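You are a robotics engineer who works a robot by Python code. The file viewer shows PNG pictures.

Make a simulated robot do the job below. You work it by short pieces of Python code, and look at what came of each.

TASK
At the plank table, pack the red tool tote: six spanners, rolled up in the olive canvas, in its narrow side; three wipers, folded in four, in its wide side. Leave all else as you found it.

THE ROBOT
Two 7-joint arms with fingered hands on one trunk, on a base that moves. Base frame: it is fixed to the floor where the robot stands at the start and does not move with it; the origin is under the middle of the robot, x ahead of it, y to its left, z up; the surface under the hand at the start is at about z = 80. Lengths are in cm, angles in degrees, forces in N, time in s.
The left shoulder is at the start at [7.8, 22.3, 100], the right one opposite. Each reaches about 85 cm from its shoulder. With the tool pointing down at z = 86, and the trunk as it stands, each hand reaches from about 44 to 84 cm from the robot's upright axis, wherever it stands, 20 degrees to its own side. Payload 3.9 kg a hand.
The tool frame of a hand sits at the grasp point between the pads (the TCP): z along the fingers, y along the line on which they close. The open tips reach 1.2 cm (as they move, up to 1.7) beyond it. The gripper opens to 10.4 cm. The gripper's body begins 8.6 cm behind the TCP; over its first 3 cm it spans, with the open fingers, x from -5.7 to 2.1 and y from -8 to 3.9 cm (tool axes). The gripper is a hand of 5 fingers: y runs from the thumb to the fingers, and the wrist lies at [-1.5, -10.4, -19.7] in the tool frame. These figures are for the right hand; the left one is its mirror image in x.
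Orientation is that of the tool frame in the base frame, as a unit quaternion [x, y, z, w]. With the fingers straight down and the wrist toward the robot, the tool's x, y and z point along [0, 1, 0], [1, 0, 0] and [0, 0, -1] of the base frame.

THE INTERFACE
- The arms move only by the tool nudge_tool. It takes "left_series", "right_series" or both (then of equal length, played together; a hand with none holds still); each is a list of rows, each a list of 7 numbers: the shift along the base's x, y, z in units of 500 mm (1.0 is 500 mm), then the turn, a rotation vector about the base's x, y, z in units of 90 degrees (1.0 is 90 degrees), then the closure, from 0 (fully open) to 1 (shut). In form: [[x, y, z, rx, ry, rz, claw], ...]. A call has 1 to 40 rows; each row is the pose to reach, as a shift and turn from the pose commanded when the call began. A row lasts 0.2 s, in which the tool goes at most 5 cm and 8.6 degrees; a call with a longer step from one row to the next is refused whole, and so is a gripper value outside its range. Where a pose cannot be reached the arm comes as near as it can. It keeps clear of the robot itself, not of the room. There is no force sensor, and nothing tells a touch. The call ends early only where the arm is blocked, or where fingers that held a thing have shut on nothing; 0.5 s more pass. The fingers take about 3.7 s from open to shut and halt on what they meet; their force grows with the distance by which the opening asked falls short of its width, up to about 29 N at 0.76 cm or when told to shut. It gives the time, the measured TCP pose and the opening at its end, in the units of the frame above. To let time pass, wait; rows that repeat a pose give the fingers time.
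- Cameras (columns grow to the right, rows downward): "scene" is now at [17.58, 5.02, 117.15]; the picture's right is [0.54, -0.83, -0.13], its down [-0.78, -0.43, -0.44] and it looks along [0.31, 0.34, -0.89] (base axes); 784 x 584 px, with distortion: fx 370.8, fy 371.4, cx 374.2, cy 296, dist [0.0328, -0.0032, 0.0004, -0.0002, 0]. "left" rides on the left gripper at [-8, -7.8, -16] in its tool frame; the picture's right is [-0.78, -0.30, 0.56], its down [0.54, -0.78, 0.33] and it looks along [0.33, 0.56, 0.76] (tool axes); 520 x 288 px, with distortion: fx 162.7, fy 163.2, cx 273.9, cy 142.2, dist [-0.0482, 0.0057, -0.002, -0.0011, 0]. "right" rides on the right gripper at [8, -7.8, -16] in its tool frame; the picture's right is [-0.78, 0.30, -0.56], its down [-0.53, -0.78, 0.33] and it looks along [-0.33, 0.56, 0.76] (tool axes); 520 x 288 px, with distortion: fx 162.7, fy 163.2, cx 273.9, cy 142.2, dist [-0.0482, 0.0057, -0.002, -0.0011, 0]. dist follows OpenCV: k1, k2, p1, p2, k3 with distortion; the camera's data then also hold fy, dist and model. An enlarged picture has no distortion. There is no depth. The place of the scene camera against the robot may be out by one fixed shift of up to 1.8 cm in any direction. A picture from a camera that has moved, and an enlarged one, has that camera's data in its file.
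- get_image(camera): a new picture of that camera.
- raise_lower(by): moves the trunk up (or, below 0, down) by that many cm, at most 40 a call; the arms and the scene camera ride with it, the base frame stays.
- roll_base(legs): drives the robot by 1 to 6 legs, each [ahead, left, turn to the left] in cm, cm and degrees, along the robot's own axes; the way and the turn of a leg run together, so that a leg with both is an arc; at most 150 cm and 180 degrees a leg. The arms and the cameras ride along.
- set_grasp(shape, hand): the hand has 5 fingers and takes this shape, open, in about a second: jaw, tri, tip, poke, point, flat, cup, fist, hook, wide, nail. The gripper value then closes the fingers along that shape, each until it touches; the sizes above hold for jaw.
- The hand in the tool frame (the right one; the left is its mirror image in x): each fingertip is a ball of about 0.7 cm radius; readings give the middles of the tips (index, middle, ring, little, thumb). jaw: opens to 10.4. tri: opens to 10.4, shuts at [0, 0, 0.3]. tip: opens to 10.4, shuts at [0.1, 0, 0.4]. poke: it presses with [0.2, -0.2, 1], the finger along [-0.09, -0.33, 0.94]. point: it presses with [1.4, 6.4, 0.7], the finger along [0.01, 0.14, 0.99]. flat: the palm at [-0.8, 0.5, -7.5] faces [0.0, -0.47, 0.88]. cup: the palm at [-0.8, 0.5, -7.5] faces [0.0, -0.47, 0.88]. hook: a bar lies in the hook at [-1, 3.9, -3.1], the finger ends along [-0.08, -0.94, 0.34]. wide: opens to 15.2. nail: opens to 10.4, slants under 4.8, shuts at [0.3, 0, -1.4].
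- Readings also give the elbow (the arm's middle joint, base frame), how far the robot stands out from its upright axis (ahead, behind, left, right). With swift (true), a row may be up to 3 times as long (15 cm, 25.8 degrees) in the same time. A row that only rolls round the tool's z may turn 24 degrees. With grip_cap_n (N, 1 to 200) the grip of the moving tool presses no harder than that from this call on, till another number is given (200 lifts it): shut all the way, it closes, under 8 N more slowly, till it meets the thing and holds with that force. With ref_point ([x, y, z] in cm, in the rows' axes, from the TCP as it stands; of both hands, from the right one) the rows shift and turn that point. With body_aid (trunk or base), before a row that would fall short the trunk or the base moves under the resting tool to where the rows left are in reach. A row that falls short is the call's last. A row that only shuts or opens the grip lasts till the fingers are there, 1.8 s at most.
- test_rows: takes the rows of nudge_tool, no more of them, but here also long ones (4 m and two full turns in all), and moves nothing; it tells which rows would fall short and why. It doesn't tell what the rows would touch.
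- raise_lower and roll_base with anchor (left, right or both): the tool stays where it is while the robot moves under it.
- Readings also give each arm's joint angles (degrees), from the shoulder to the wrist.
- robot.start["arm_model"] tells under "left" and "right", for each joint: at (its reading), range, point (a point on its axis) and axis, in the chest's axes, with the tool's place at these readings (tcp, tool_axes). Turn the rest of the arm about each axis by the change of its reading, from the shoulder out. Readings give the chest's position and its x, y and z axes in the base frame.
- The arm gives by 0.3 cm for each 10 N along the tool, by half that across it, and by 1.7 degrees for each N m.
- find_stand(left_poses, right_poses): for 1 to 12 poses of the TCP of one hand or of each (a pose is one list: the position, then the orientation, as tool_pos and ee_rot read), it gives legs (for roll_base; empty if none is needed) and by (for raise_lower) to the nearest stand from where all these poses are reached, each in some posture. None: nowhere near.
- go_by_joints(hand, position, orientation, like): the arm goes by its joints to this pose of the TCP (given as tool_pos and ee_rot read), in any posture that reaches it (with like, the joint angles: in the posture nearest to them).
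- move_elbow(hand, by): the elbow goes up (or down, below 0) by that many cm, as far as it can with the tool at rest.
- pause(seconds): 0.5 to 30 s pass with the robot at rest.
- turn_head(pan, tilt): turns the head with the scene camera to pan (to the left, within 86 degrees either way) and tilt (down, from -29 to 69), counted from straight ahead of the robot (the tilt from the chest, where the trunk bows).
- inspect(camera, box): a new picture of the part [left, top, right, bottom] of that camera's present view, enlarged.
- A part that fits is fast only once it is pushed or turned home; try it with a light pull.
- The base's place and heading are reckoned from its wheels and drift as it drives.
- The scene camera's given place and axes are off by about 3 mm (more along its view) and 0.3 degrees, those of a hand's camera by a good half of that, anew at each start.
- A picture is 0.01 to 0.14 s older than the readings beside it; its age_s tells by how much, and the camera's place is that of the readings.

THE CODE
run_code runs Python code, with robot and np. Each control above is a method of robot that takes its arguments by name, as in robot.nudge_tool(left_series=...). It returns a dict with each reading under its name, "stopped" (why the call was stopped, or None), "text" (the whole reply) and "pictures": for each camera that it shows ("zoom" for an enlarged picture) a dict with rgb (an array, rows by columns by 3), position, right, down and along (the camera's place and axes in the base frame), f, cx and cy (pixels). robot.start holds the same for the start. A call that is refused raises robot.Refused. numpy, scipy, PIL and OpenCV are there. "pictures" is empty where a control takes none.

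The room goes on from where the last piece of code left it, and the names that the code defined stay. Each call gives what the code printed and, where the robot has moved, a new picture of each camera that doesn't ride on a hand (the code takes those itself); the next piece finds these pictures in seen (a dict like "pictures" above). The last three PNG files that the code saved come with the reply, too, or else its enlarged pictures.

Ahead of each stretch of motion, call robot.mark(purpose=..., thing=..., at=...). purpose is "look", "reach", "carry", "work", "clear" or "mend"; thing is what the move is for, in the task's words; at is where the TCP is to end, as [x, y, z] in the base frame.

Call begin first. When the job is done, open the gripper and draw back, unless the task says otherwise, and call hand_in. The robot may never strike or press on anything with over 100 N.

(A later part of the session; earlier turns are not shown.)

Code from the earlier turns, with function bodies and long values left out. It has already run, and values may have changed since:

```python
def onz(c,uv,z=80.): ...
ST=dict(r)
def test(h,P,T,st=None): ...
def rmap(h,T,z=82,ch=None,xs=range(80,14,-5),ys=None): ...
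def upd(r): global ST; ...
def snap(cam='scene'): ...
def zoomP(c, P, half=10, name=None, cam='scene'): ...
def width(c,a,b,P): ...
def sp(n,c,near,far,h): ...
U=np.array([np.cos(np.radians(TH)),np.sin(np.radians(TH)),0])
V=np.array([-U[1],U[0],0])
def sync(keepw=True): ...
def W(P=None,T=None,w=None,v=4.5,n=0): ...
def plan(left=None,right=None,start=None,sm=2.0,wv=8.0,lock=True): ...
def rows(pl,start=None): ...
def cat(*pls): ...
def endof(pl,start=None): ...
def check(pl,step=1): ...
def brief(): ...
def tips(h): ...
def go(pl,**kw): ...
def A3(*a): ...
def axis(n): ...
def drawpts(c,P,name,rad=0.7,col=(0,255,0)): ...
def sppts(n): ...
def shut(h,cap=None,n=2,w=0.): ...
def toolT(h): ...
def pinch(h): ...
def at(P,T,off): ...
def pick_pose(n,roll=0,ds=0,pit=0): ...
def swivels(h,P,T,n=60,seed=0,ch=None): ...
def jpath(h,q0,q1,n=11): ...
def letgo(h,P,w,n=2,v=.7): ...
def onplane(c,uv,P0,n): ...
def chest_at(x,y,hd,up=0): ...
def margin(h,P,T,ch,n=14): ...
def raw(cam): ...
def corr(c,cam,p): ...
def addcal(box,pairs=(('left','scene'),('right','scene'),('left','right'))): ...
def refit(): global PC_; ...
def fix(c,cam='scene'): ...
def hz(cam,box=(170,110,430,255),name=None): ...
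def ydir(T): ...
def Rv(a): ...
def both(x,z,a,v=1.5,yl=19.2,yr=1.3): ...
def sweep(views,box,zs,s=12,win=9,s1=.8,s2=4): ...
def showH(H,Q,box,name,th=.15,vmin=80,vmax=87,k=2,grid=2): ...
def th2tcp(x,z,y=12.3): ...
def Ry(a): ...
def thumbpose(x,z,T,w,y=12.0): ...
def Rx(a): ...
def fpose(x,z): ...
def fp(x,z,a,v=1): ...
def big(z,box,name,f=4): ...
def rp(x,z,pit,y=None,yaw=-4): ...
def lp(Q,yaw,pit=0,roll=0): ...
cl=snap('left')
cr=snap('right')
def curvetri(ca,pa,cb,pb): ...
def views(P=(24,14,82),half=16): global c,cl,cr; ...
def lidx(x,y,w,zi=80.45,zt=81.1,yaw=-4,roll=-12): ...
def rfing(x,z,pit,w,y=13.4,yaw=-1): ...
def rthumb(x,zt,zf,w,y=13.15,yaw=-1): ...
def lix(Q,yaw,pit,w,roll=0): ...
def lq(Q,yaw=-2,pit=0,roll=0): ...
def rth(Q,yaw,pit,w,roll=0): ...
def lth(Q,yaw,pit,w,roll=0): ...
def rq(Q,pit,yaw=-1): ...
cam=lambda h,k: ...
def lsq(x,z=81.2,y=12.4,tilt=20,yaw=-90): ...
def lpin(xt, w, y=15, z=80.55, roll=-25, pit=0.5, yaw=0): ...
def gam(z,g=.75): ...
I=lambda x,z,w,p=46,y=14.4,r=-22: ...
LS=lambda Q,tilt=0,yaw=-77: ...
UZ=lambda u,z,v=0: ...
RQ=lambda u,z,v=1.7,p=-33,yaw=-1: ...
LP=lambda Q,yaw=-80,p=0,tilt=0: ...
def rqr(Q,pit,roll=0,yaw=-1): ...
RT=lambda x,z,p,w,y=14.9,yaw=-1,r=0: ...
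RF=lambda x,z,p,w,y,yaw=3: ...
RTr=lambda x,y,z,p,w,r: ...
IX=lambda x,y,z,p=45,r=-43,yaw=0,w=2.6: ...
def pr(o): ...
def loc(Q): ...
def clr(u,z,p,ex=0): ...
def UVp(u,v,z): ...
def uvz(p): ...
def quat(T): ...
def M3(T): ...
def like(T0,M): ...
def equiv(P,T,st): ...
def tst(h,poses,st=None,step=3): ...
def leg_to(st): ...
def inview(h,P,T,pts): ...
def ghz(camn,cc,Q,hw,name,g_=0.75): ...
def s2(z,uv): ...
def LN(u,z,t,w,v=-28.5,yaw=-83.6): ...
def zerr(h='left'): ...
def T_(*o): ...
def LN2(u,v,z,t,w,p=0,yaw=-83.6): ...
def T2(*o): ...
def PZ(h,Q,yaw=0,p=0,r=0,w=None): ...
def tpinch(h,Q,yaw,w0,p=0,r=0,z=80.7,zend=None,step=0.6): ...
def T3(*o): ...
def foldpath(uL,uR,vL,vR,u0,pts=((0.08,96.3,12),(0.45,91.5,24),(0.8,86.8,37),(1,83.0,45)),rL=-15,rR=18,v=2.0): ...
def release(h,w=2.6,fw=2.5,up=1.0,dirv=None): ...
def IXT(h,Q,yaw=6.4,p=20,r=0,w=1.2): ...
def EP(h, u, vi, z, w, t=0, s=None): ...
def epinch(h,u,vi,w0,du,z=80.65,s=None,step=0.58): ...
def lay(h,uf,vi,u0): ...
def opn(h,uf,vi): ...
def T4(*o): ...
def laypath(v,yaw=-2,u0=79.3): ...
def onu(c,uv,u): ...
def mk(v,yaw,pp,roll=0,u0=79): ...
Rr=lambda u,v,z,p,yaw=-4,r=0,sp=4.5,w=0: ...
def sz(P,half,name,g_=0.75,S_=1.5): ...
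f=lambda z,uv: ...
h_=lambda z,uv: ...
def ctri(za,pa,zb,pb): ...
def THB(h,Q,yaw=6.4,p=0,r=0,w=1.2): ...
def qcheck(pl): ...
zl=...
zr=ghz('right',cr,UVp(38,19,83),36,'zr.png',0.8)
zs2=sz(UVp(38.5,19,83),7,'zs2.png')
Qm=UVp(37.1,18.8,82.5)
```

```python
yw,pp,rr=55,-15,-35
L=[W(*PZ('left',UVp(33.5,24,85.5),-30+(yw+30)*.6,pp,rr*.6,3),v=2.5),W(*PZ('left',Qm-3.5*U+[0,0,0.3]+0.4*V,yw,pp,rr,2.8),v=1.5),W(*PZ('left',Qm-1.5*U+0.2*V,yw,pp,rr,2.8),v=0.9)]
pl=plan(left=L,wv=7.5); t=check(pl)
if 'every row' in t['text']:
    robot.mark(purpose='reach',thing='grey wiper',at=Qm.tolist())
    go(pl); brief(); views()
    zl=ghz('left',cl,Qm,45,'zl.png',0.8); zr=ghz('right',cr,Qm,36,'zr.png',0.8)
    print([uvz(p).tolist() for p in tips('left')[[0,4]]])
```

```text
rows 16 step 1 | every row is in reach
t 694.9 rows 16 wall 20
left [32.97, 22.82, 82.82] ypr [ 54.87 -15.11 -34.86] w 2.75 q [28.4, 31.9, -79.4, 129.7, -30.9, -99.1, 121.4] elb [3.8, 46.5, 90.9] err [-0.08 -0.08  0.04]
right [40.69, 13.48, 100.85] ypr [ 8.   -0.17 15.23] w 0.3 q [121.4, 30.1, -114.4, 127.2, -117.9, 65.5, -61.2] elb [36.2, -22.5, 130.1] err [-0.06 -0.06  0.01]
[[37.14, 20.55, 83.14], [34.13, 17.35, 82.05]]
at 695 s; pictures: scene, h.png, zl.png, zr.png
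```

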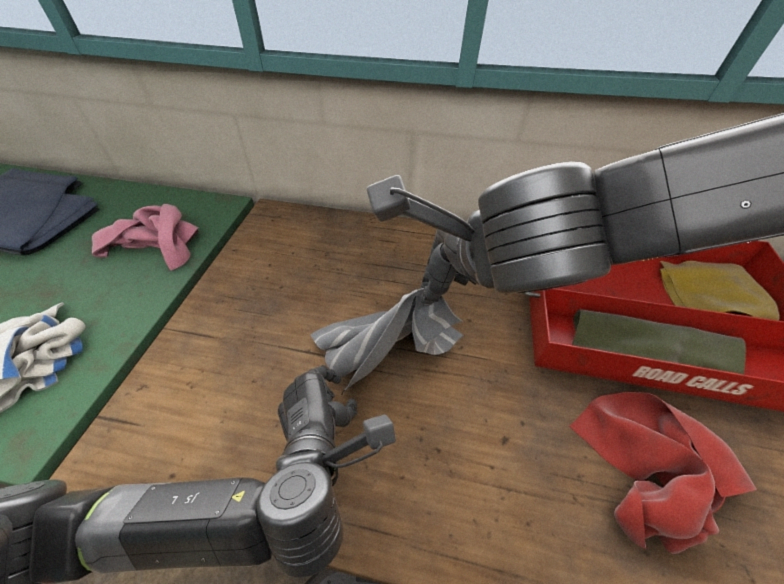

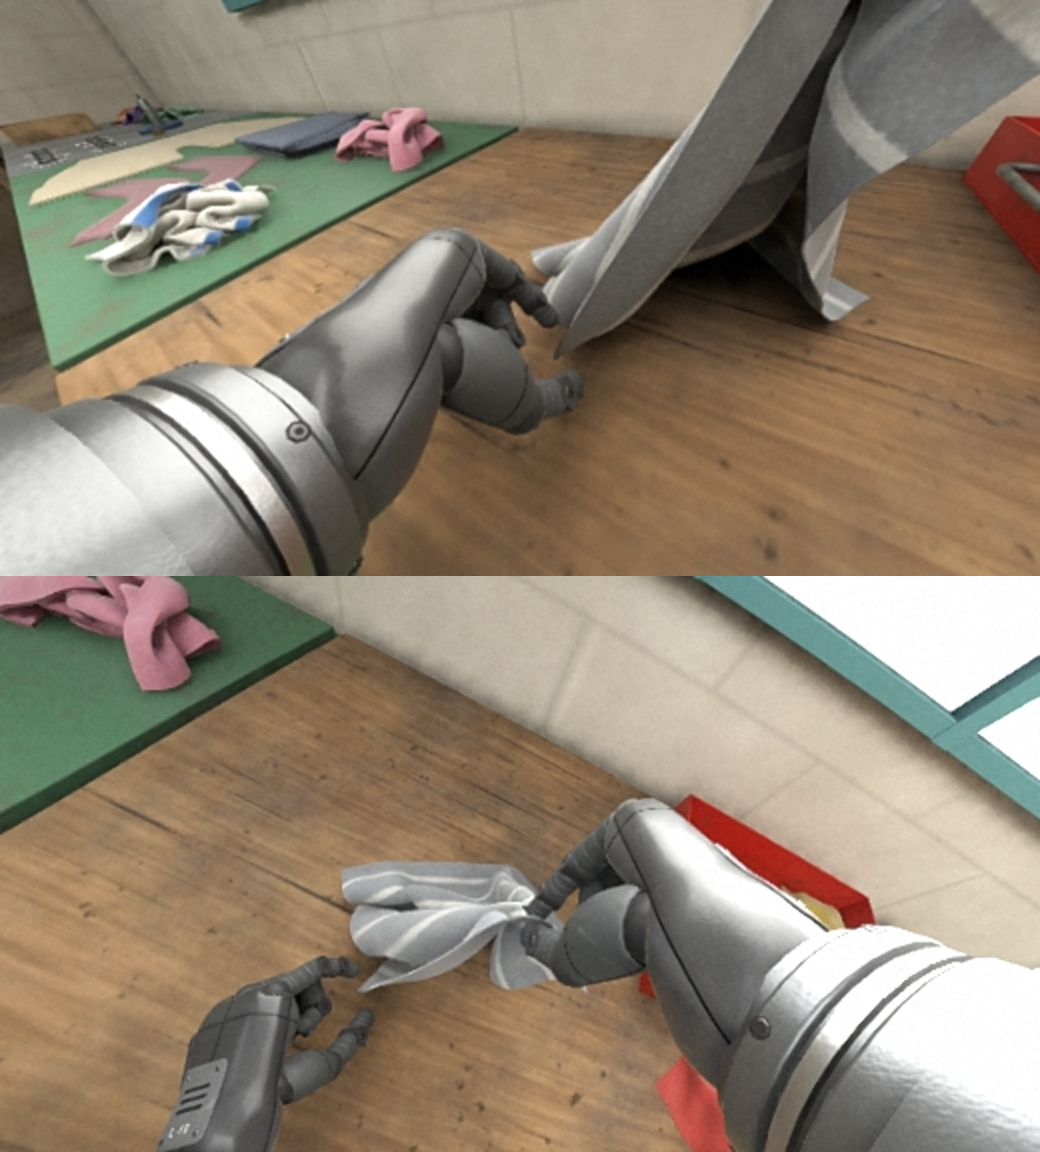

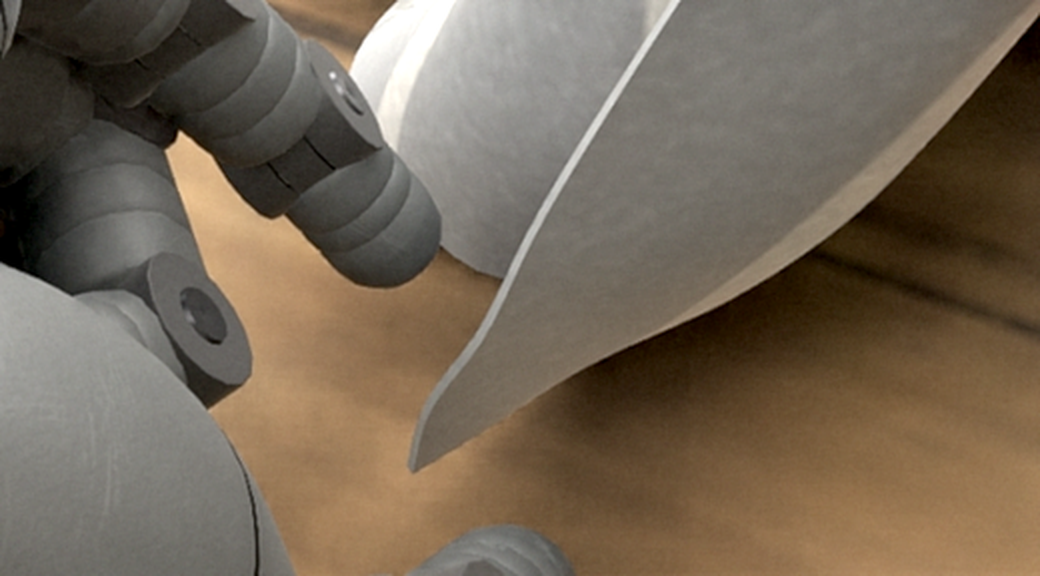

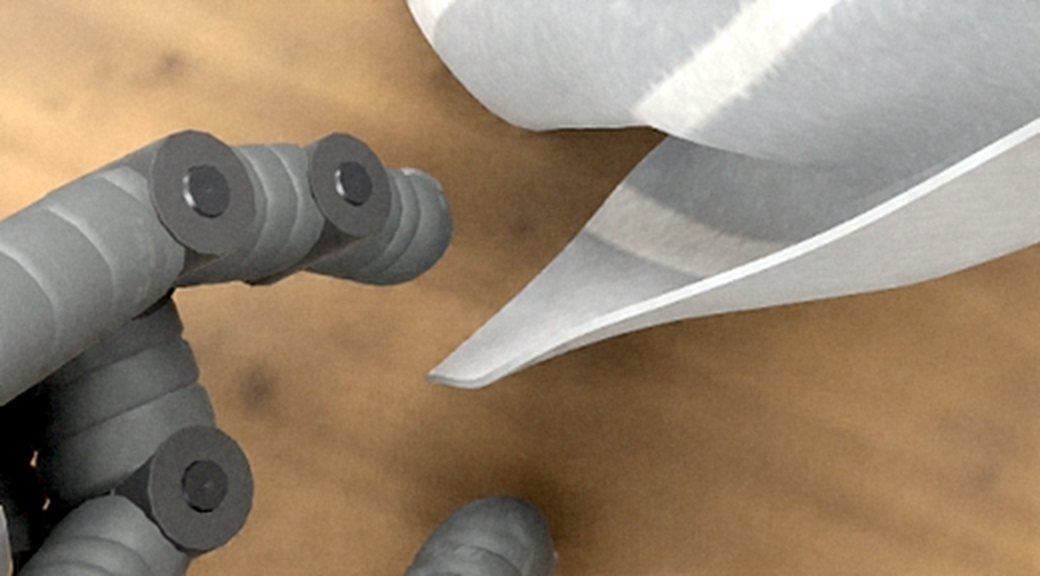

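```python
Qm=UVp(37.4,18.8,82.3)
L=[W(*PZ('left',Qm-0.3*U,yw,pp,rr,2.4),v=0.9)]+[W(*PZ('left',Qm,yw,pp,rr,2.4*(1-k/4)),n=1) for k in range(1,5)]+[W(*PZ('left',Qm,yw,pp,rr,0),n=2)]
pl=plan(left=L,sm=1); t=check(pl)
if 'every row' in t['text']:
    go(pl,grip_cap_n=15); brief(); views()
    zl=ghz('left',cl,Qm,45,'zl.png',0.8); zr=ghz('right',cr,Qm,36,'zr.png',0.8)
    print(ST['left_fingertips'])
```

```text
rows 9 step 1 | every row is in reach
t 698.2 rows 9 wall 20
left [34.79, 22.92, 82.62] ypr [ 54.87 -15.11 -34.86] w 0.82 q [30.4, 31.1, -78.5, 127.0, -28.5, -97.6, 121.7] elb [4.9, 46.4, 91.2] err [-0.07  0.01  0.04]
right [40.7, 13.48, 100.85] ypr [ 8.   -0.17 15.23] w 0.3 q [121.4, 30.1, -114.4, 127.2, -117.8, 65.5, -61.3] elb [36.2, -22.5, 130.1] err [-0.05 -0.06  0.01]
[[-0.1, 0.85, 0.36], [0.79, -0.3, -5.88], [2.5, -0.56, -6.56], [3.51, -0.65, -6.99], [-0.11, -0.58, 0.16]]
at 698 s; pictures: scene, h.png, zl.png, zr.png
```

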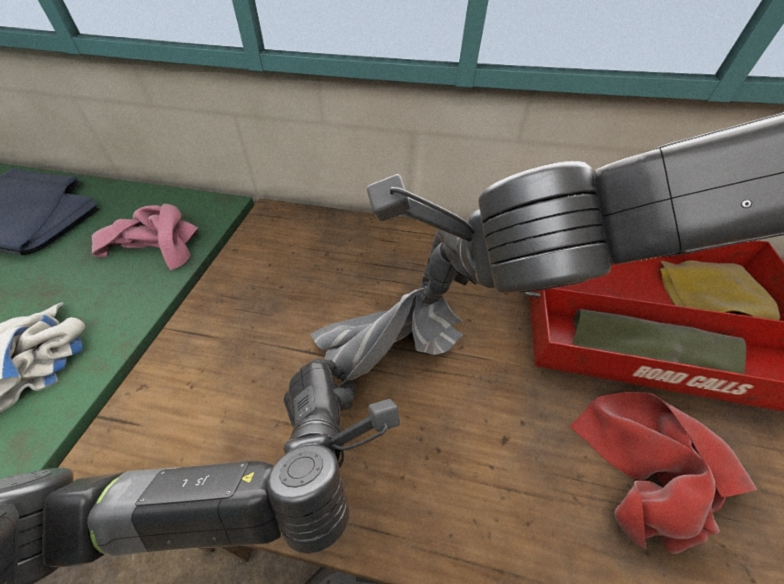

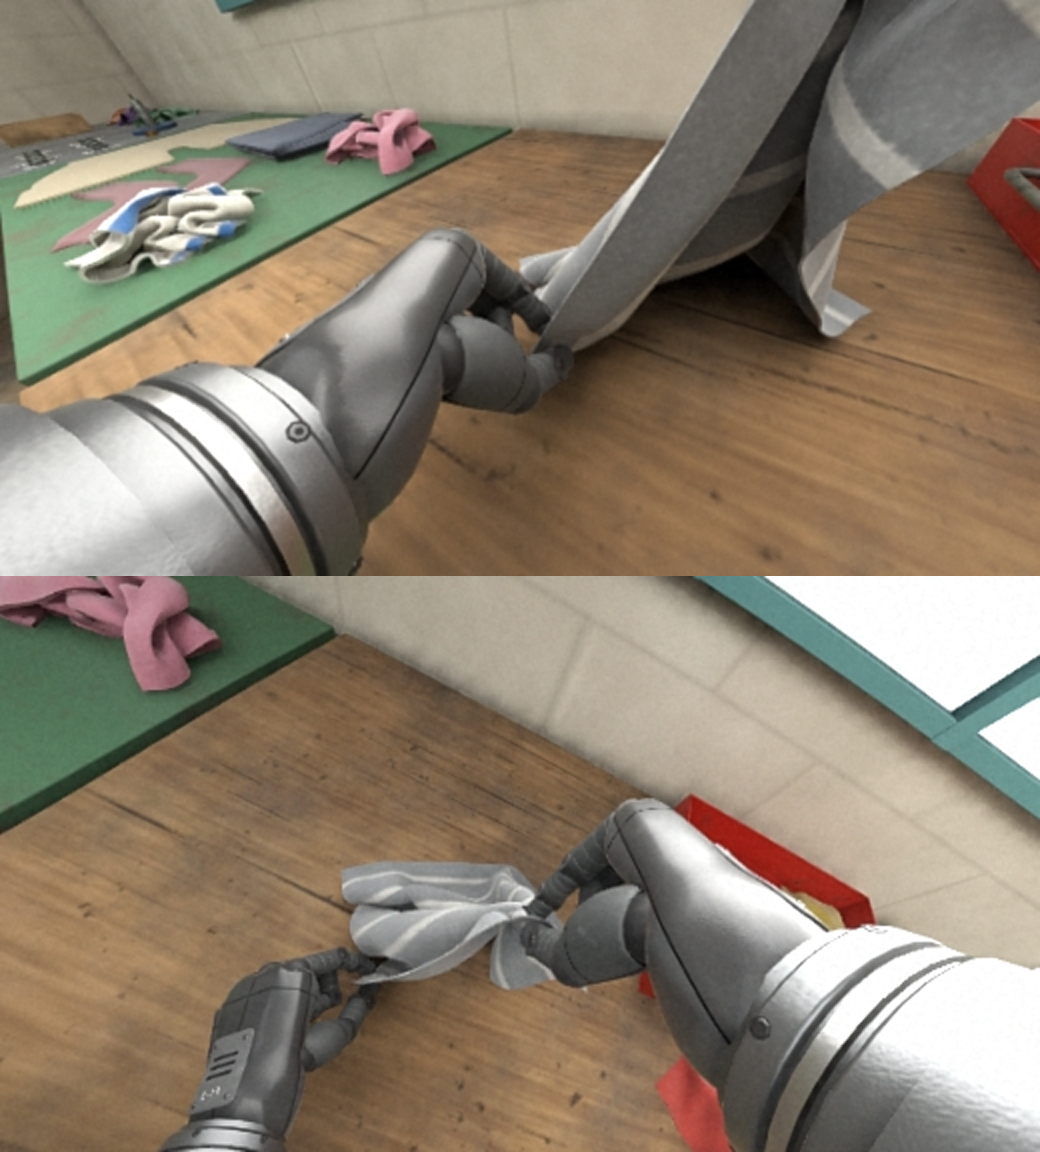

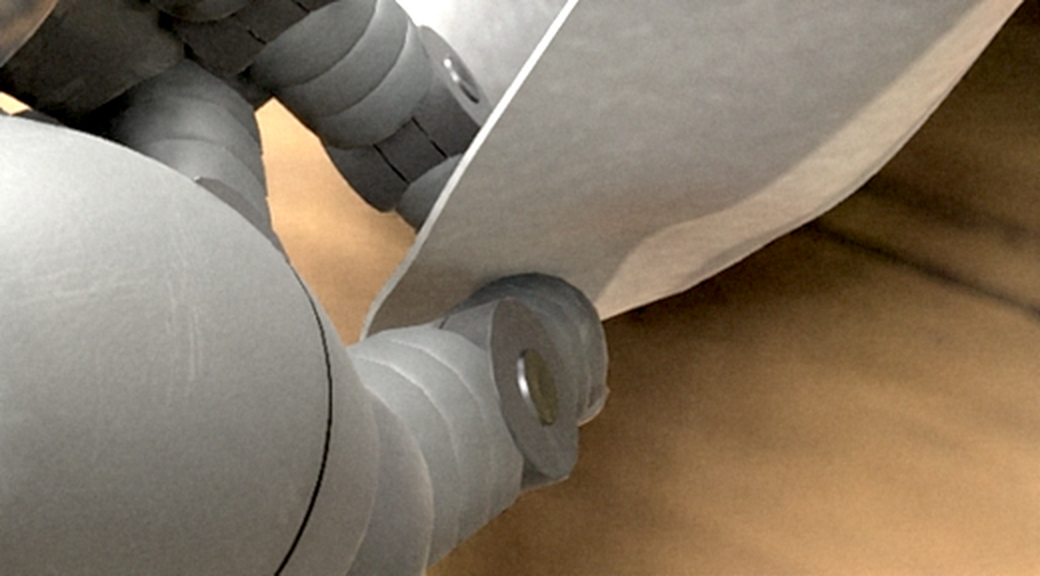

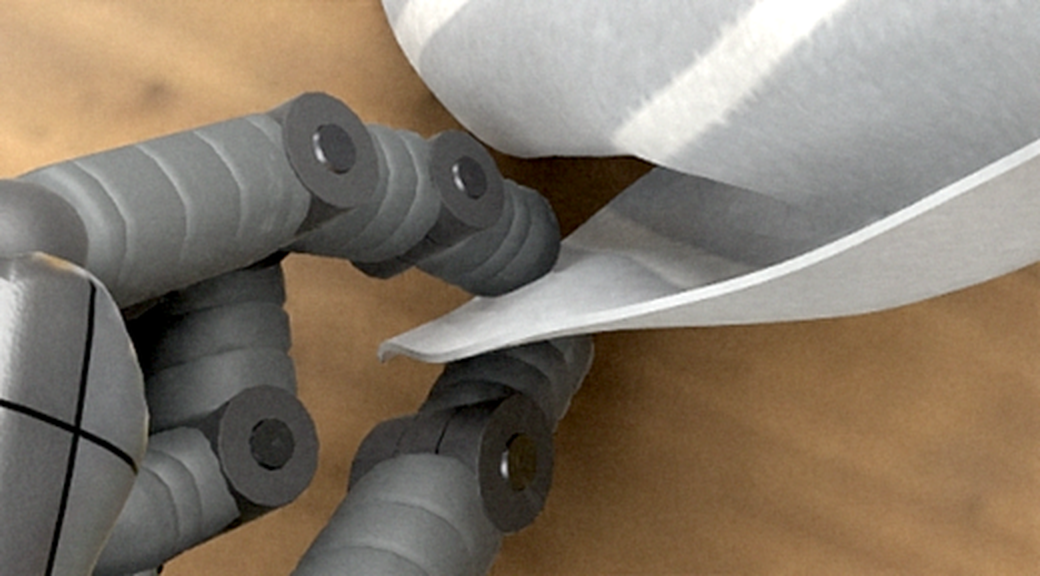

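```python
L=[W(*PZ('left',UVp(39.5,23,91),34,-8,-27,0),v=2.6),W(*PZ('left',UVp(46,24.7,103.5),14,0,-18,0),v=2.8),W(*PZ('left',UVp(53,24.5,111.5),6.4,0,-15,0),v=2.4)]
R=[W(*PZ('right',UVp(43.5,5.5,103),7,0,17,0),v=2.6),W(*PZ('right',UVp(48,3.2,107.5),6.4,0,20,0),v=2.8),W(*PZ('right',UVp(53,2.5,111.5),6.4,0,20,0),v=2.4)]
pl=plan(left=L,right=R,wv=5.5); t=check(pl)
print([round(float(np.linalg.norm(a[0]-b[0])),1) for a,b in zip(pl['left'],pl['right'])], min(np.linalg.norm(cam('left',a)-cam('right',b)) for a,b in zip(pl['left'],pl['right'])))
if 'every row' in t['text']:
    robot.mark(purpose='work',thing='grey wiper',at=UVp(53,24.5,111.5).tolist())
    go(pl); brief(); views()
    zs=sz(UVp(53,13,96),26,'zs.png')
```

```text
rows 16 step 1 | every row is in reach
[21.2, 21.0, 21.0, 21.2, 21.5, 21.6, 21.5, 21.5, 21.7, 22.0, 22.1, 22.1, 22.1, 22.1, 22.2, 22.2] 16.090307437409628
t 702.8 rows 16 wall 25
left [49.83, 30.3, 111.89] ypr [  6.39  -0.06 -14.9 ] w 0.81 q [85.4, 32.9, -53.2, 94.1, 66.7, -87.6, 48.8] elb [18.4, 51.3, 114.3] err [-0.1  -0.05  0.05]
right [52.36, 8.28, 111.82] ypr [ 6.53  0.17 19.91] w 0.3 q [128.4, 42.7, -111.3, 107.6, -96.6, 58.6, -95.2] elb [32.9, -29.6, 130.9] err [-0.04  0.01 -0.01]
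at 703 s; pictures: scene, h.png, zs.png
```

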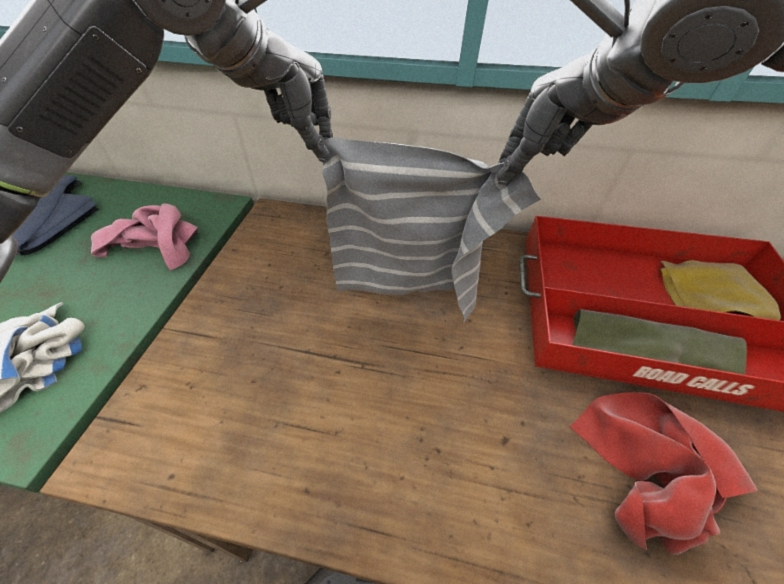

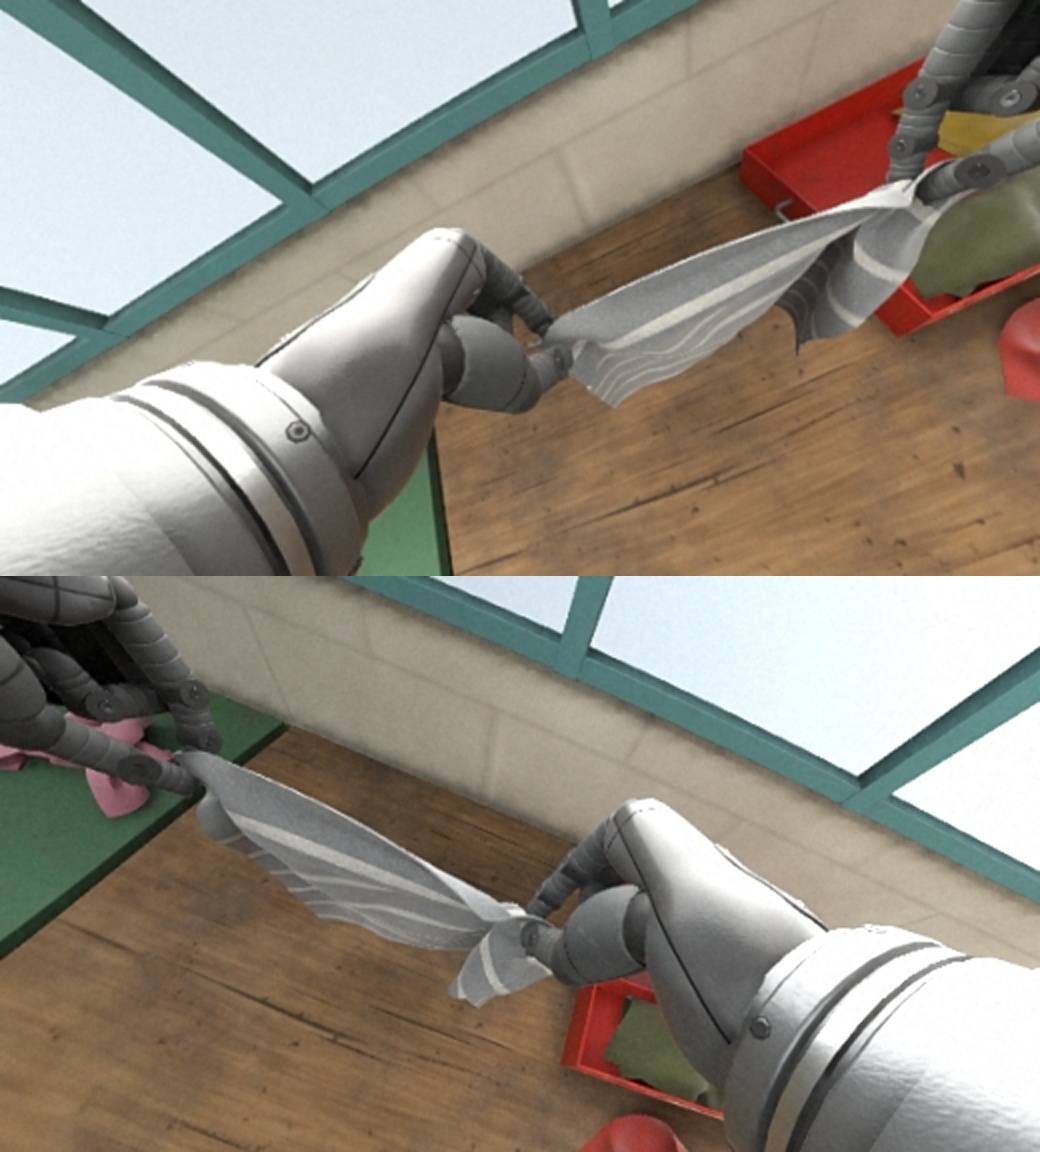

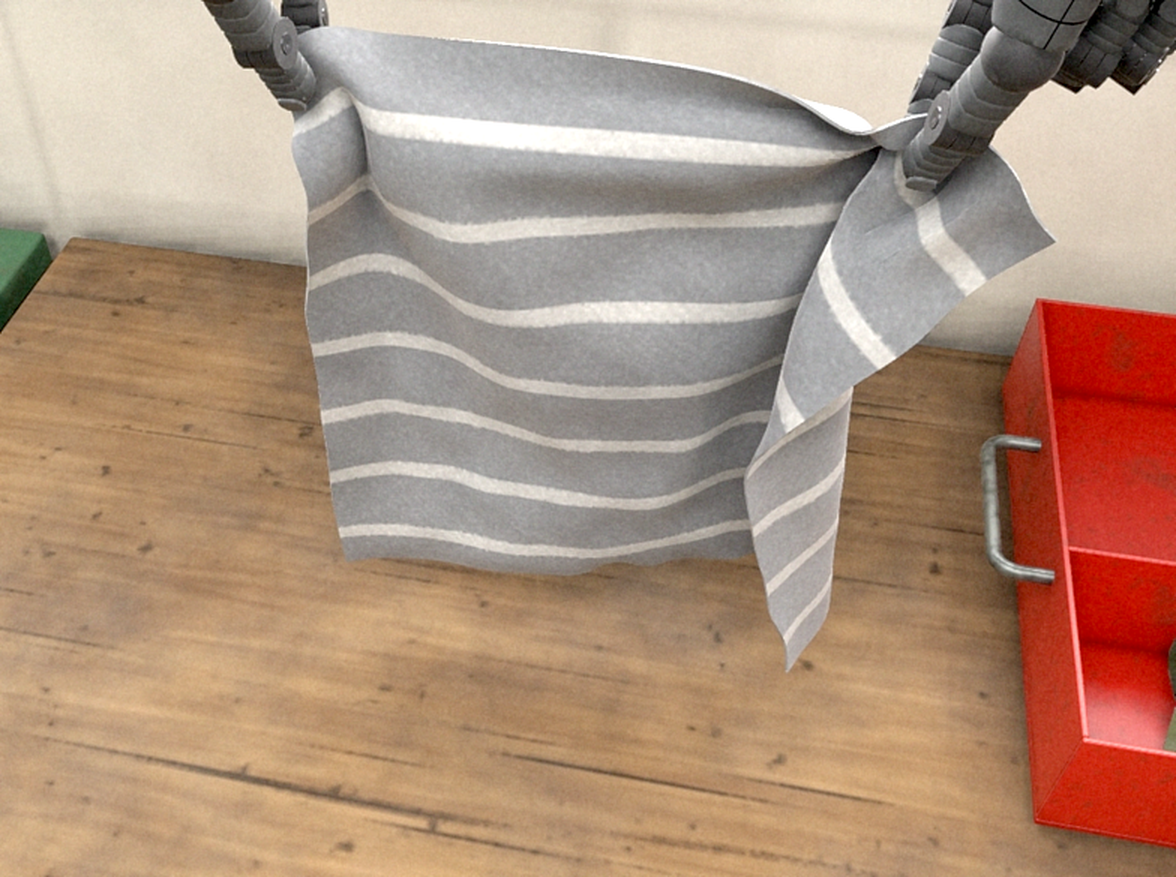

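```python
zl=ghz('left',cl,UVp(53,10,88),85,'zl.png',0.8); zr=ghz('right',cr,UVp(53,10,88),85,'zr.png',0.8)
print('G2',T3(f(zs,(789,670)),(cl,(398.5,177.5))))
print('G3',T3(f(zs,(346,560)),(cl,(306.5,203.5))))
print('G1',uvz(onz(zs,(1054/1.5,241/1.5),108.5)))
```

```text
G2 ([50.7, 2.67, 85.03], [0.3, 0.3])
G3 ([53.65, 25.52, 84.4], [0.1, 0.1])
G1 [ 52.86  -2.54 108.5 ]
at 704 s; pictures: zl.png, zr.png
```

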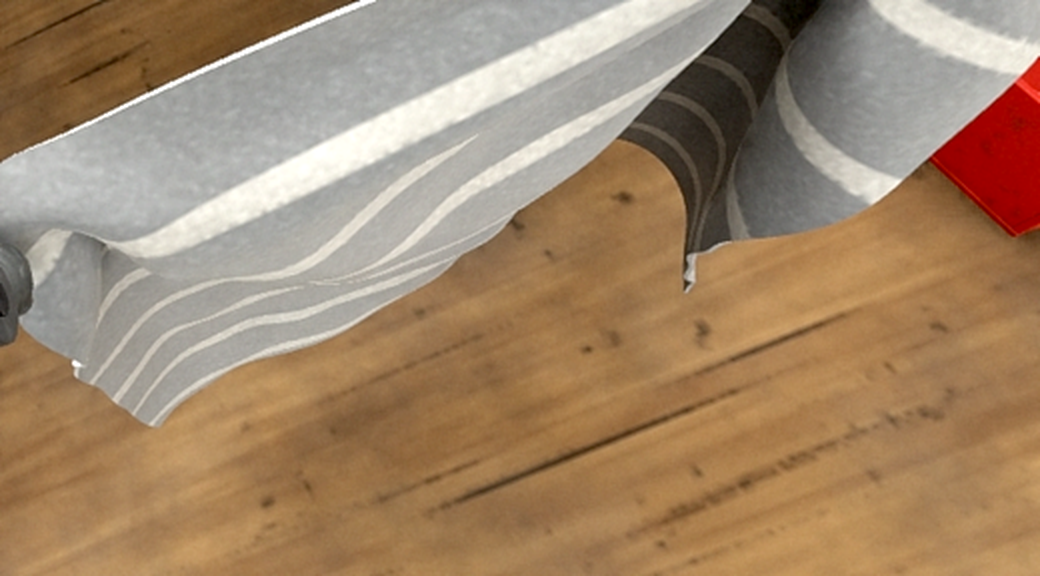

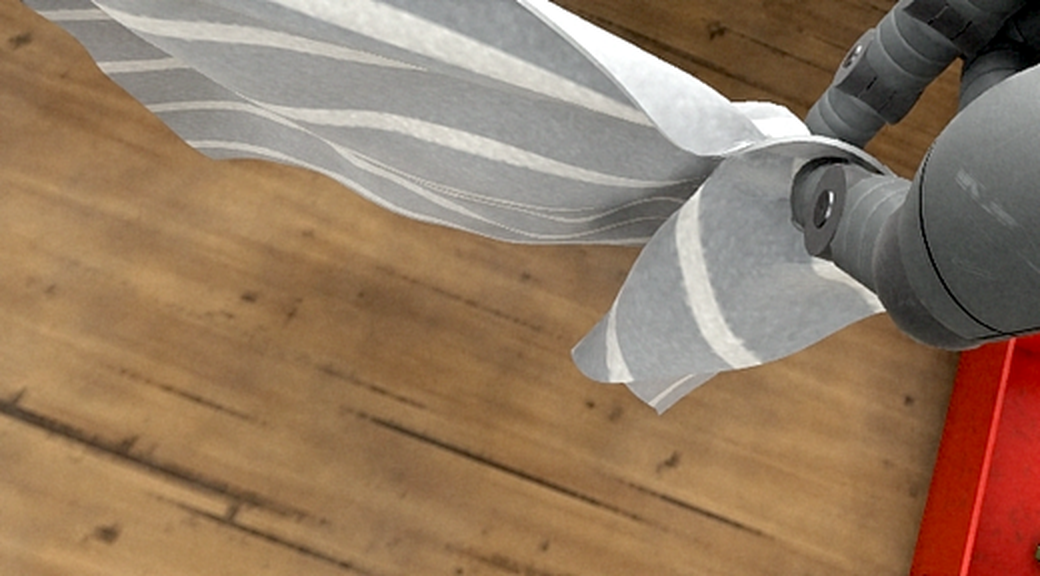

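```python
L=[W(*PZ('left',UVp(56,24.3,109),6.4,0,-22,0),v=1.2)]
R=[W(*PZ('right',UVp(56,2.0,109.5),36,0,0,0),v=1.2)]
pl=plan(left=L,right=R,wv=5.5); t=check(pl)
print(min(np.linalg.norm(cam('left',a)-cam('right',b)) for a,b in zip(pl['left'],pl['right'])))
if 'every row' in t['text']:
    go(pl); brief(); views()
    zs=sz(UVp(55,13,95),26,'zs.png')
```

```text
rows 9 step 1 | every row is in reach
16.592992486385388
t 706.4 rows 9 wall 13
left [52.83, 30.42, 109.32] ypr [  6.21  -0.11 -22.04] w 0.78 q [80.4, 32.0, -51.4, 88.4, 67.5, -79.8, 45.7] elb [18.5, 50.9, 111.9] err [-0.1 -0.1 -0. ]
right [55.39, 8.24, 109.83] ypr [36.1   0.    0.26] w 0.3 q [124.1, 37.4, -111.0, 95.5, -87.9, 56.6, -140.7] elb [34.7, -26.6, 130.3] err [-0.04  0.01 -0.02]
at 707 s; pictures: scene, h.png, zs.png
```

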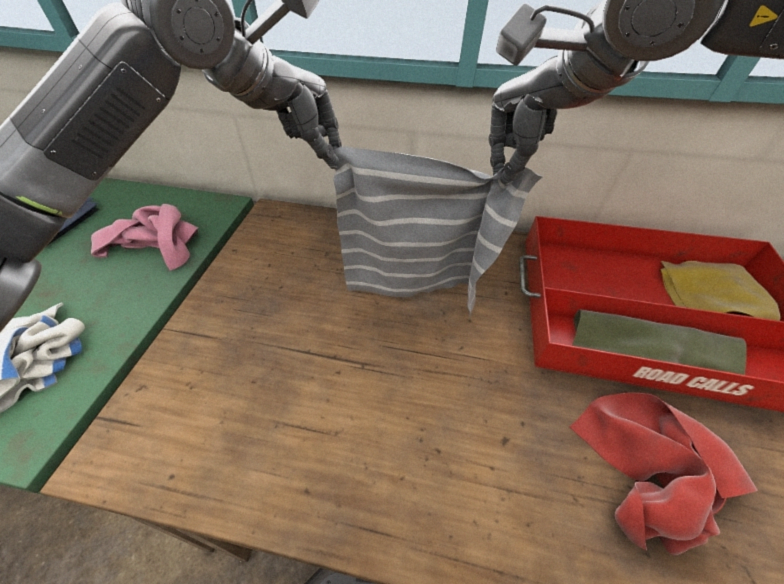

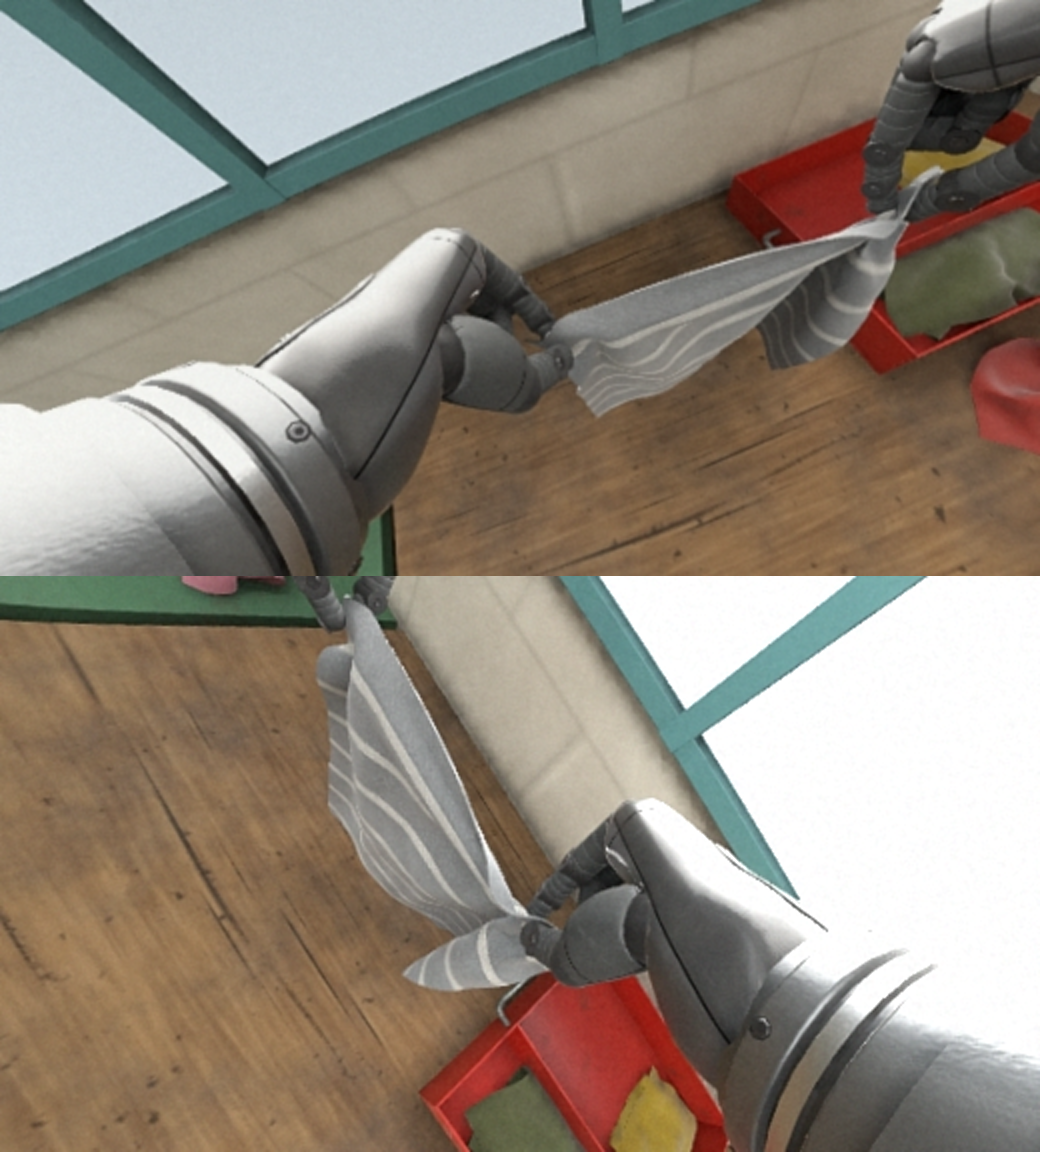

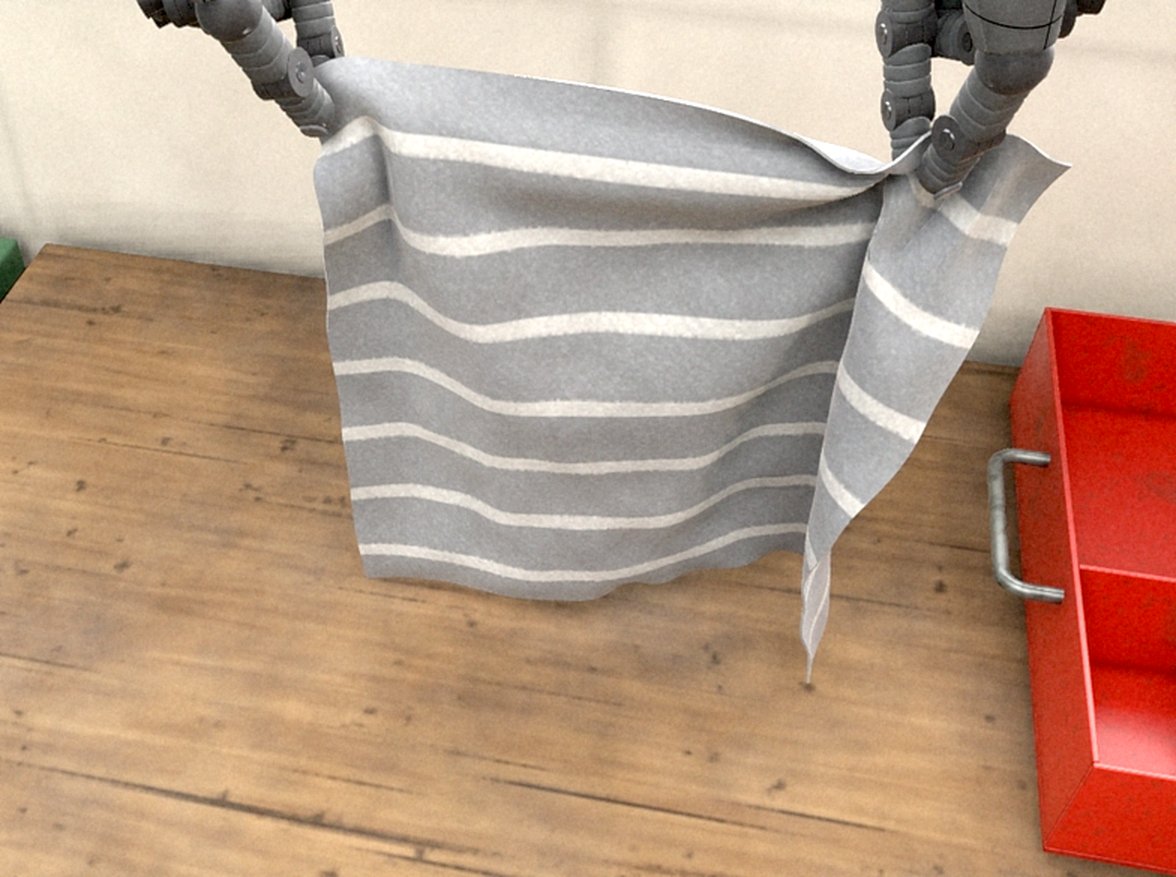

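```python
pts=[(55.3,1.2,106.9,0,1.0),(53,5.5,105.0,0,1.2),(47,7.5,102.3,4,1.6),(40,7.5,100.3,8,1.8)]
L=[W(*PZ('left',UVp(u,24.3+dv,z),6.4,p,-20,0),v=sp) for u,dv,z,p,sp in pts]
R=[W(*PZ('right',UVp(u,2.0+dv,z+0.3),yw,p,2,0),v=sp) for (u,dv,z,p,sp),yw in zip(pts,(36,34,28,20))]
pl=plan(left=L,right=R,wv=5.5); t=check(pl)
print(min(np.linalg.norm(cam('left',a)-cam('right',b)) for a,b in zip(pl['left'],pl['right'])))
if 'every row' in t['text']:
    robot.mark(purpose='work',thing='grey wiper',at=UVp(40,31.8,100.3).tolist())
    go(pl); brief(); views()
    zs=sz(UVp(45,20,88),26,'zs.png')
```

```text
rows 18 step 1 | every row is in reach
14.589093192605178
t 711.9 rows 18 wall 27
left [36.17, 36.15, 100.6] ypr [  6.6    7.92 -19.98] w 0.78 q [63.1, 59.8, -47.2, 119.1, 76.2, -78.2, 51.4] elb [3.8, 58.9, 109.1] err [-0.07 -0.03 -0.03]
right [38.7, 13.9, 100.98] ypr [19.99  8.04  2.08] w 0.3 q [123.8, 24.1, -112.7, 119.6, -99.5, 66.0, -86.1] elb [35.9, -19.3, 131.9] err [-0.04 -0.    0.03]
at 712 s; pictures: scene, h.png, zs.png
```

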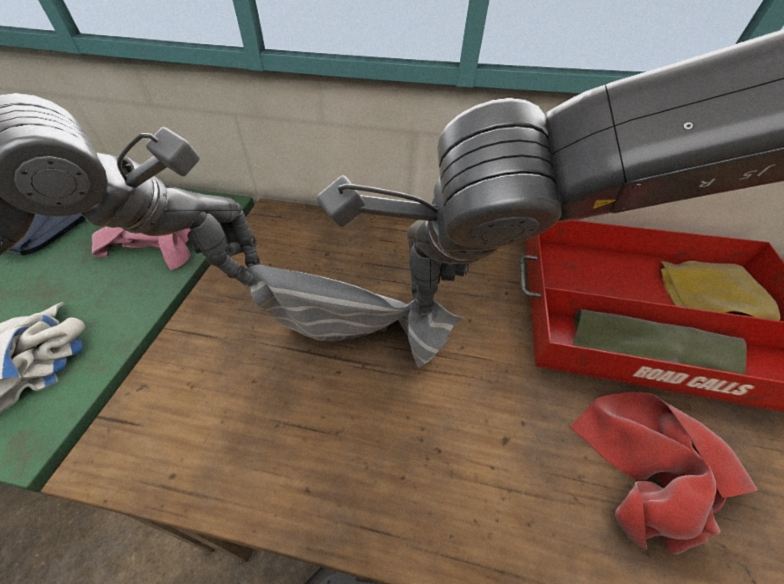

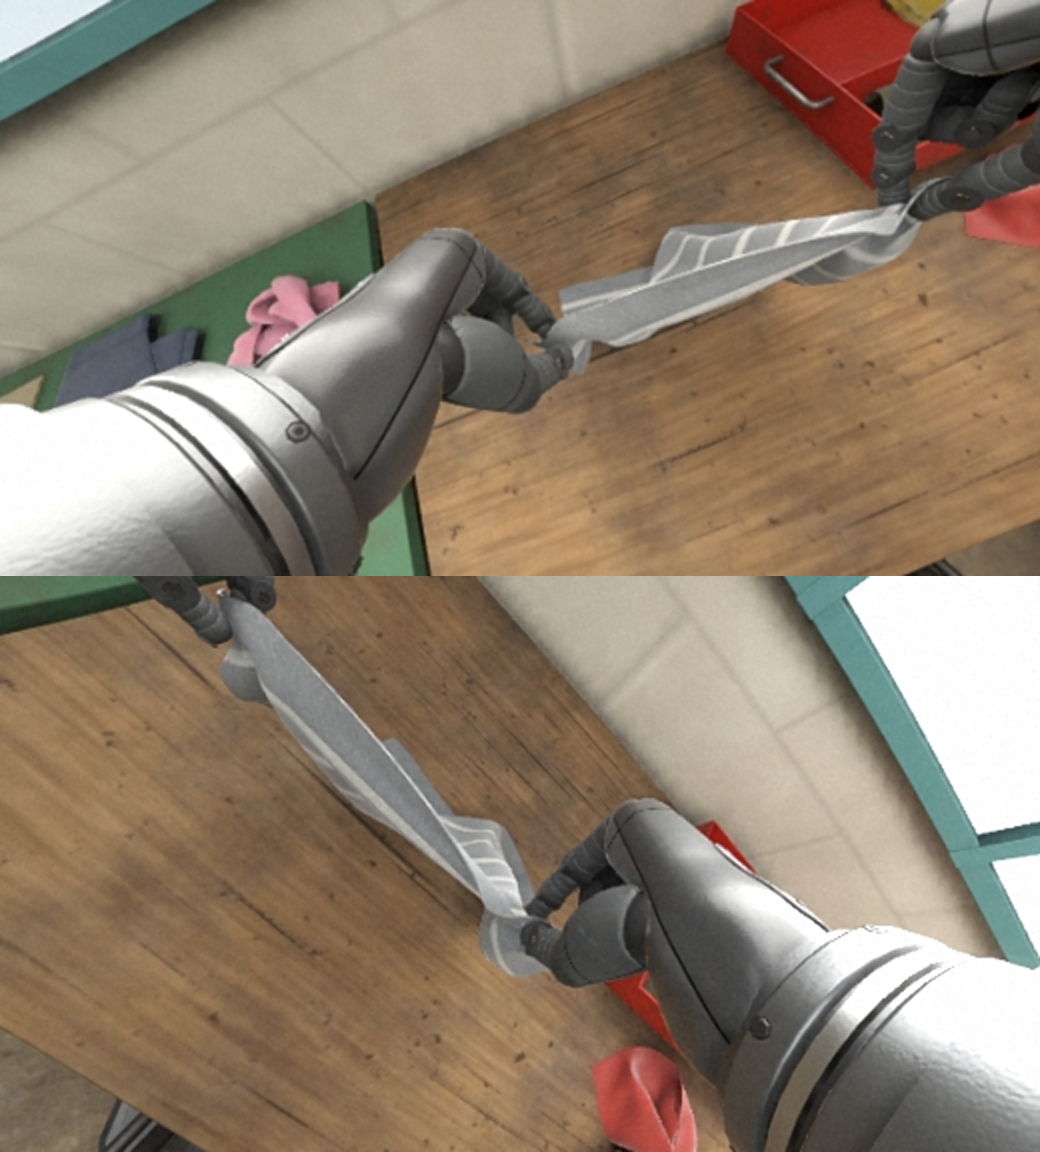

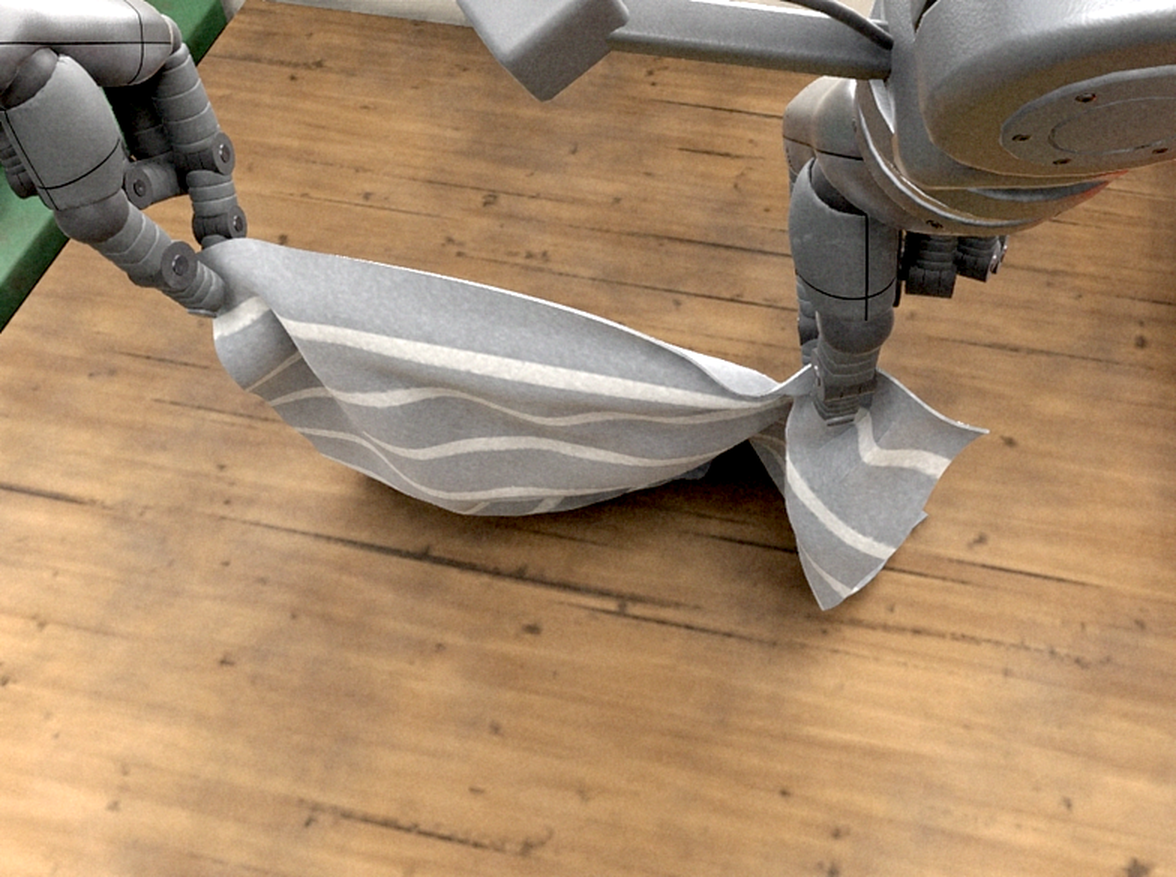

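```python
zl=ghz('left',cl,UVp(47,17,81),70,'zl.png',0.9); zr=ghz('right',cr,UVp(47,17,81),70,'zr.png',0.9)
print('G3',uvz(onz(cl,(280,144.5),80)),uvz(onz(cr,(195,82),80)))
```

```text
G3 [52.47 30.97 80.  ] [51.78 31.17 80.  ]
at 712 s; pictures: zl.png, zr.png
```

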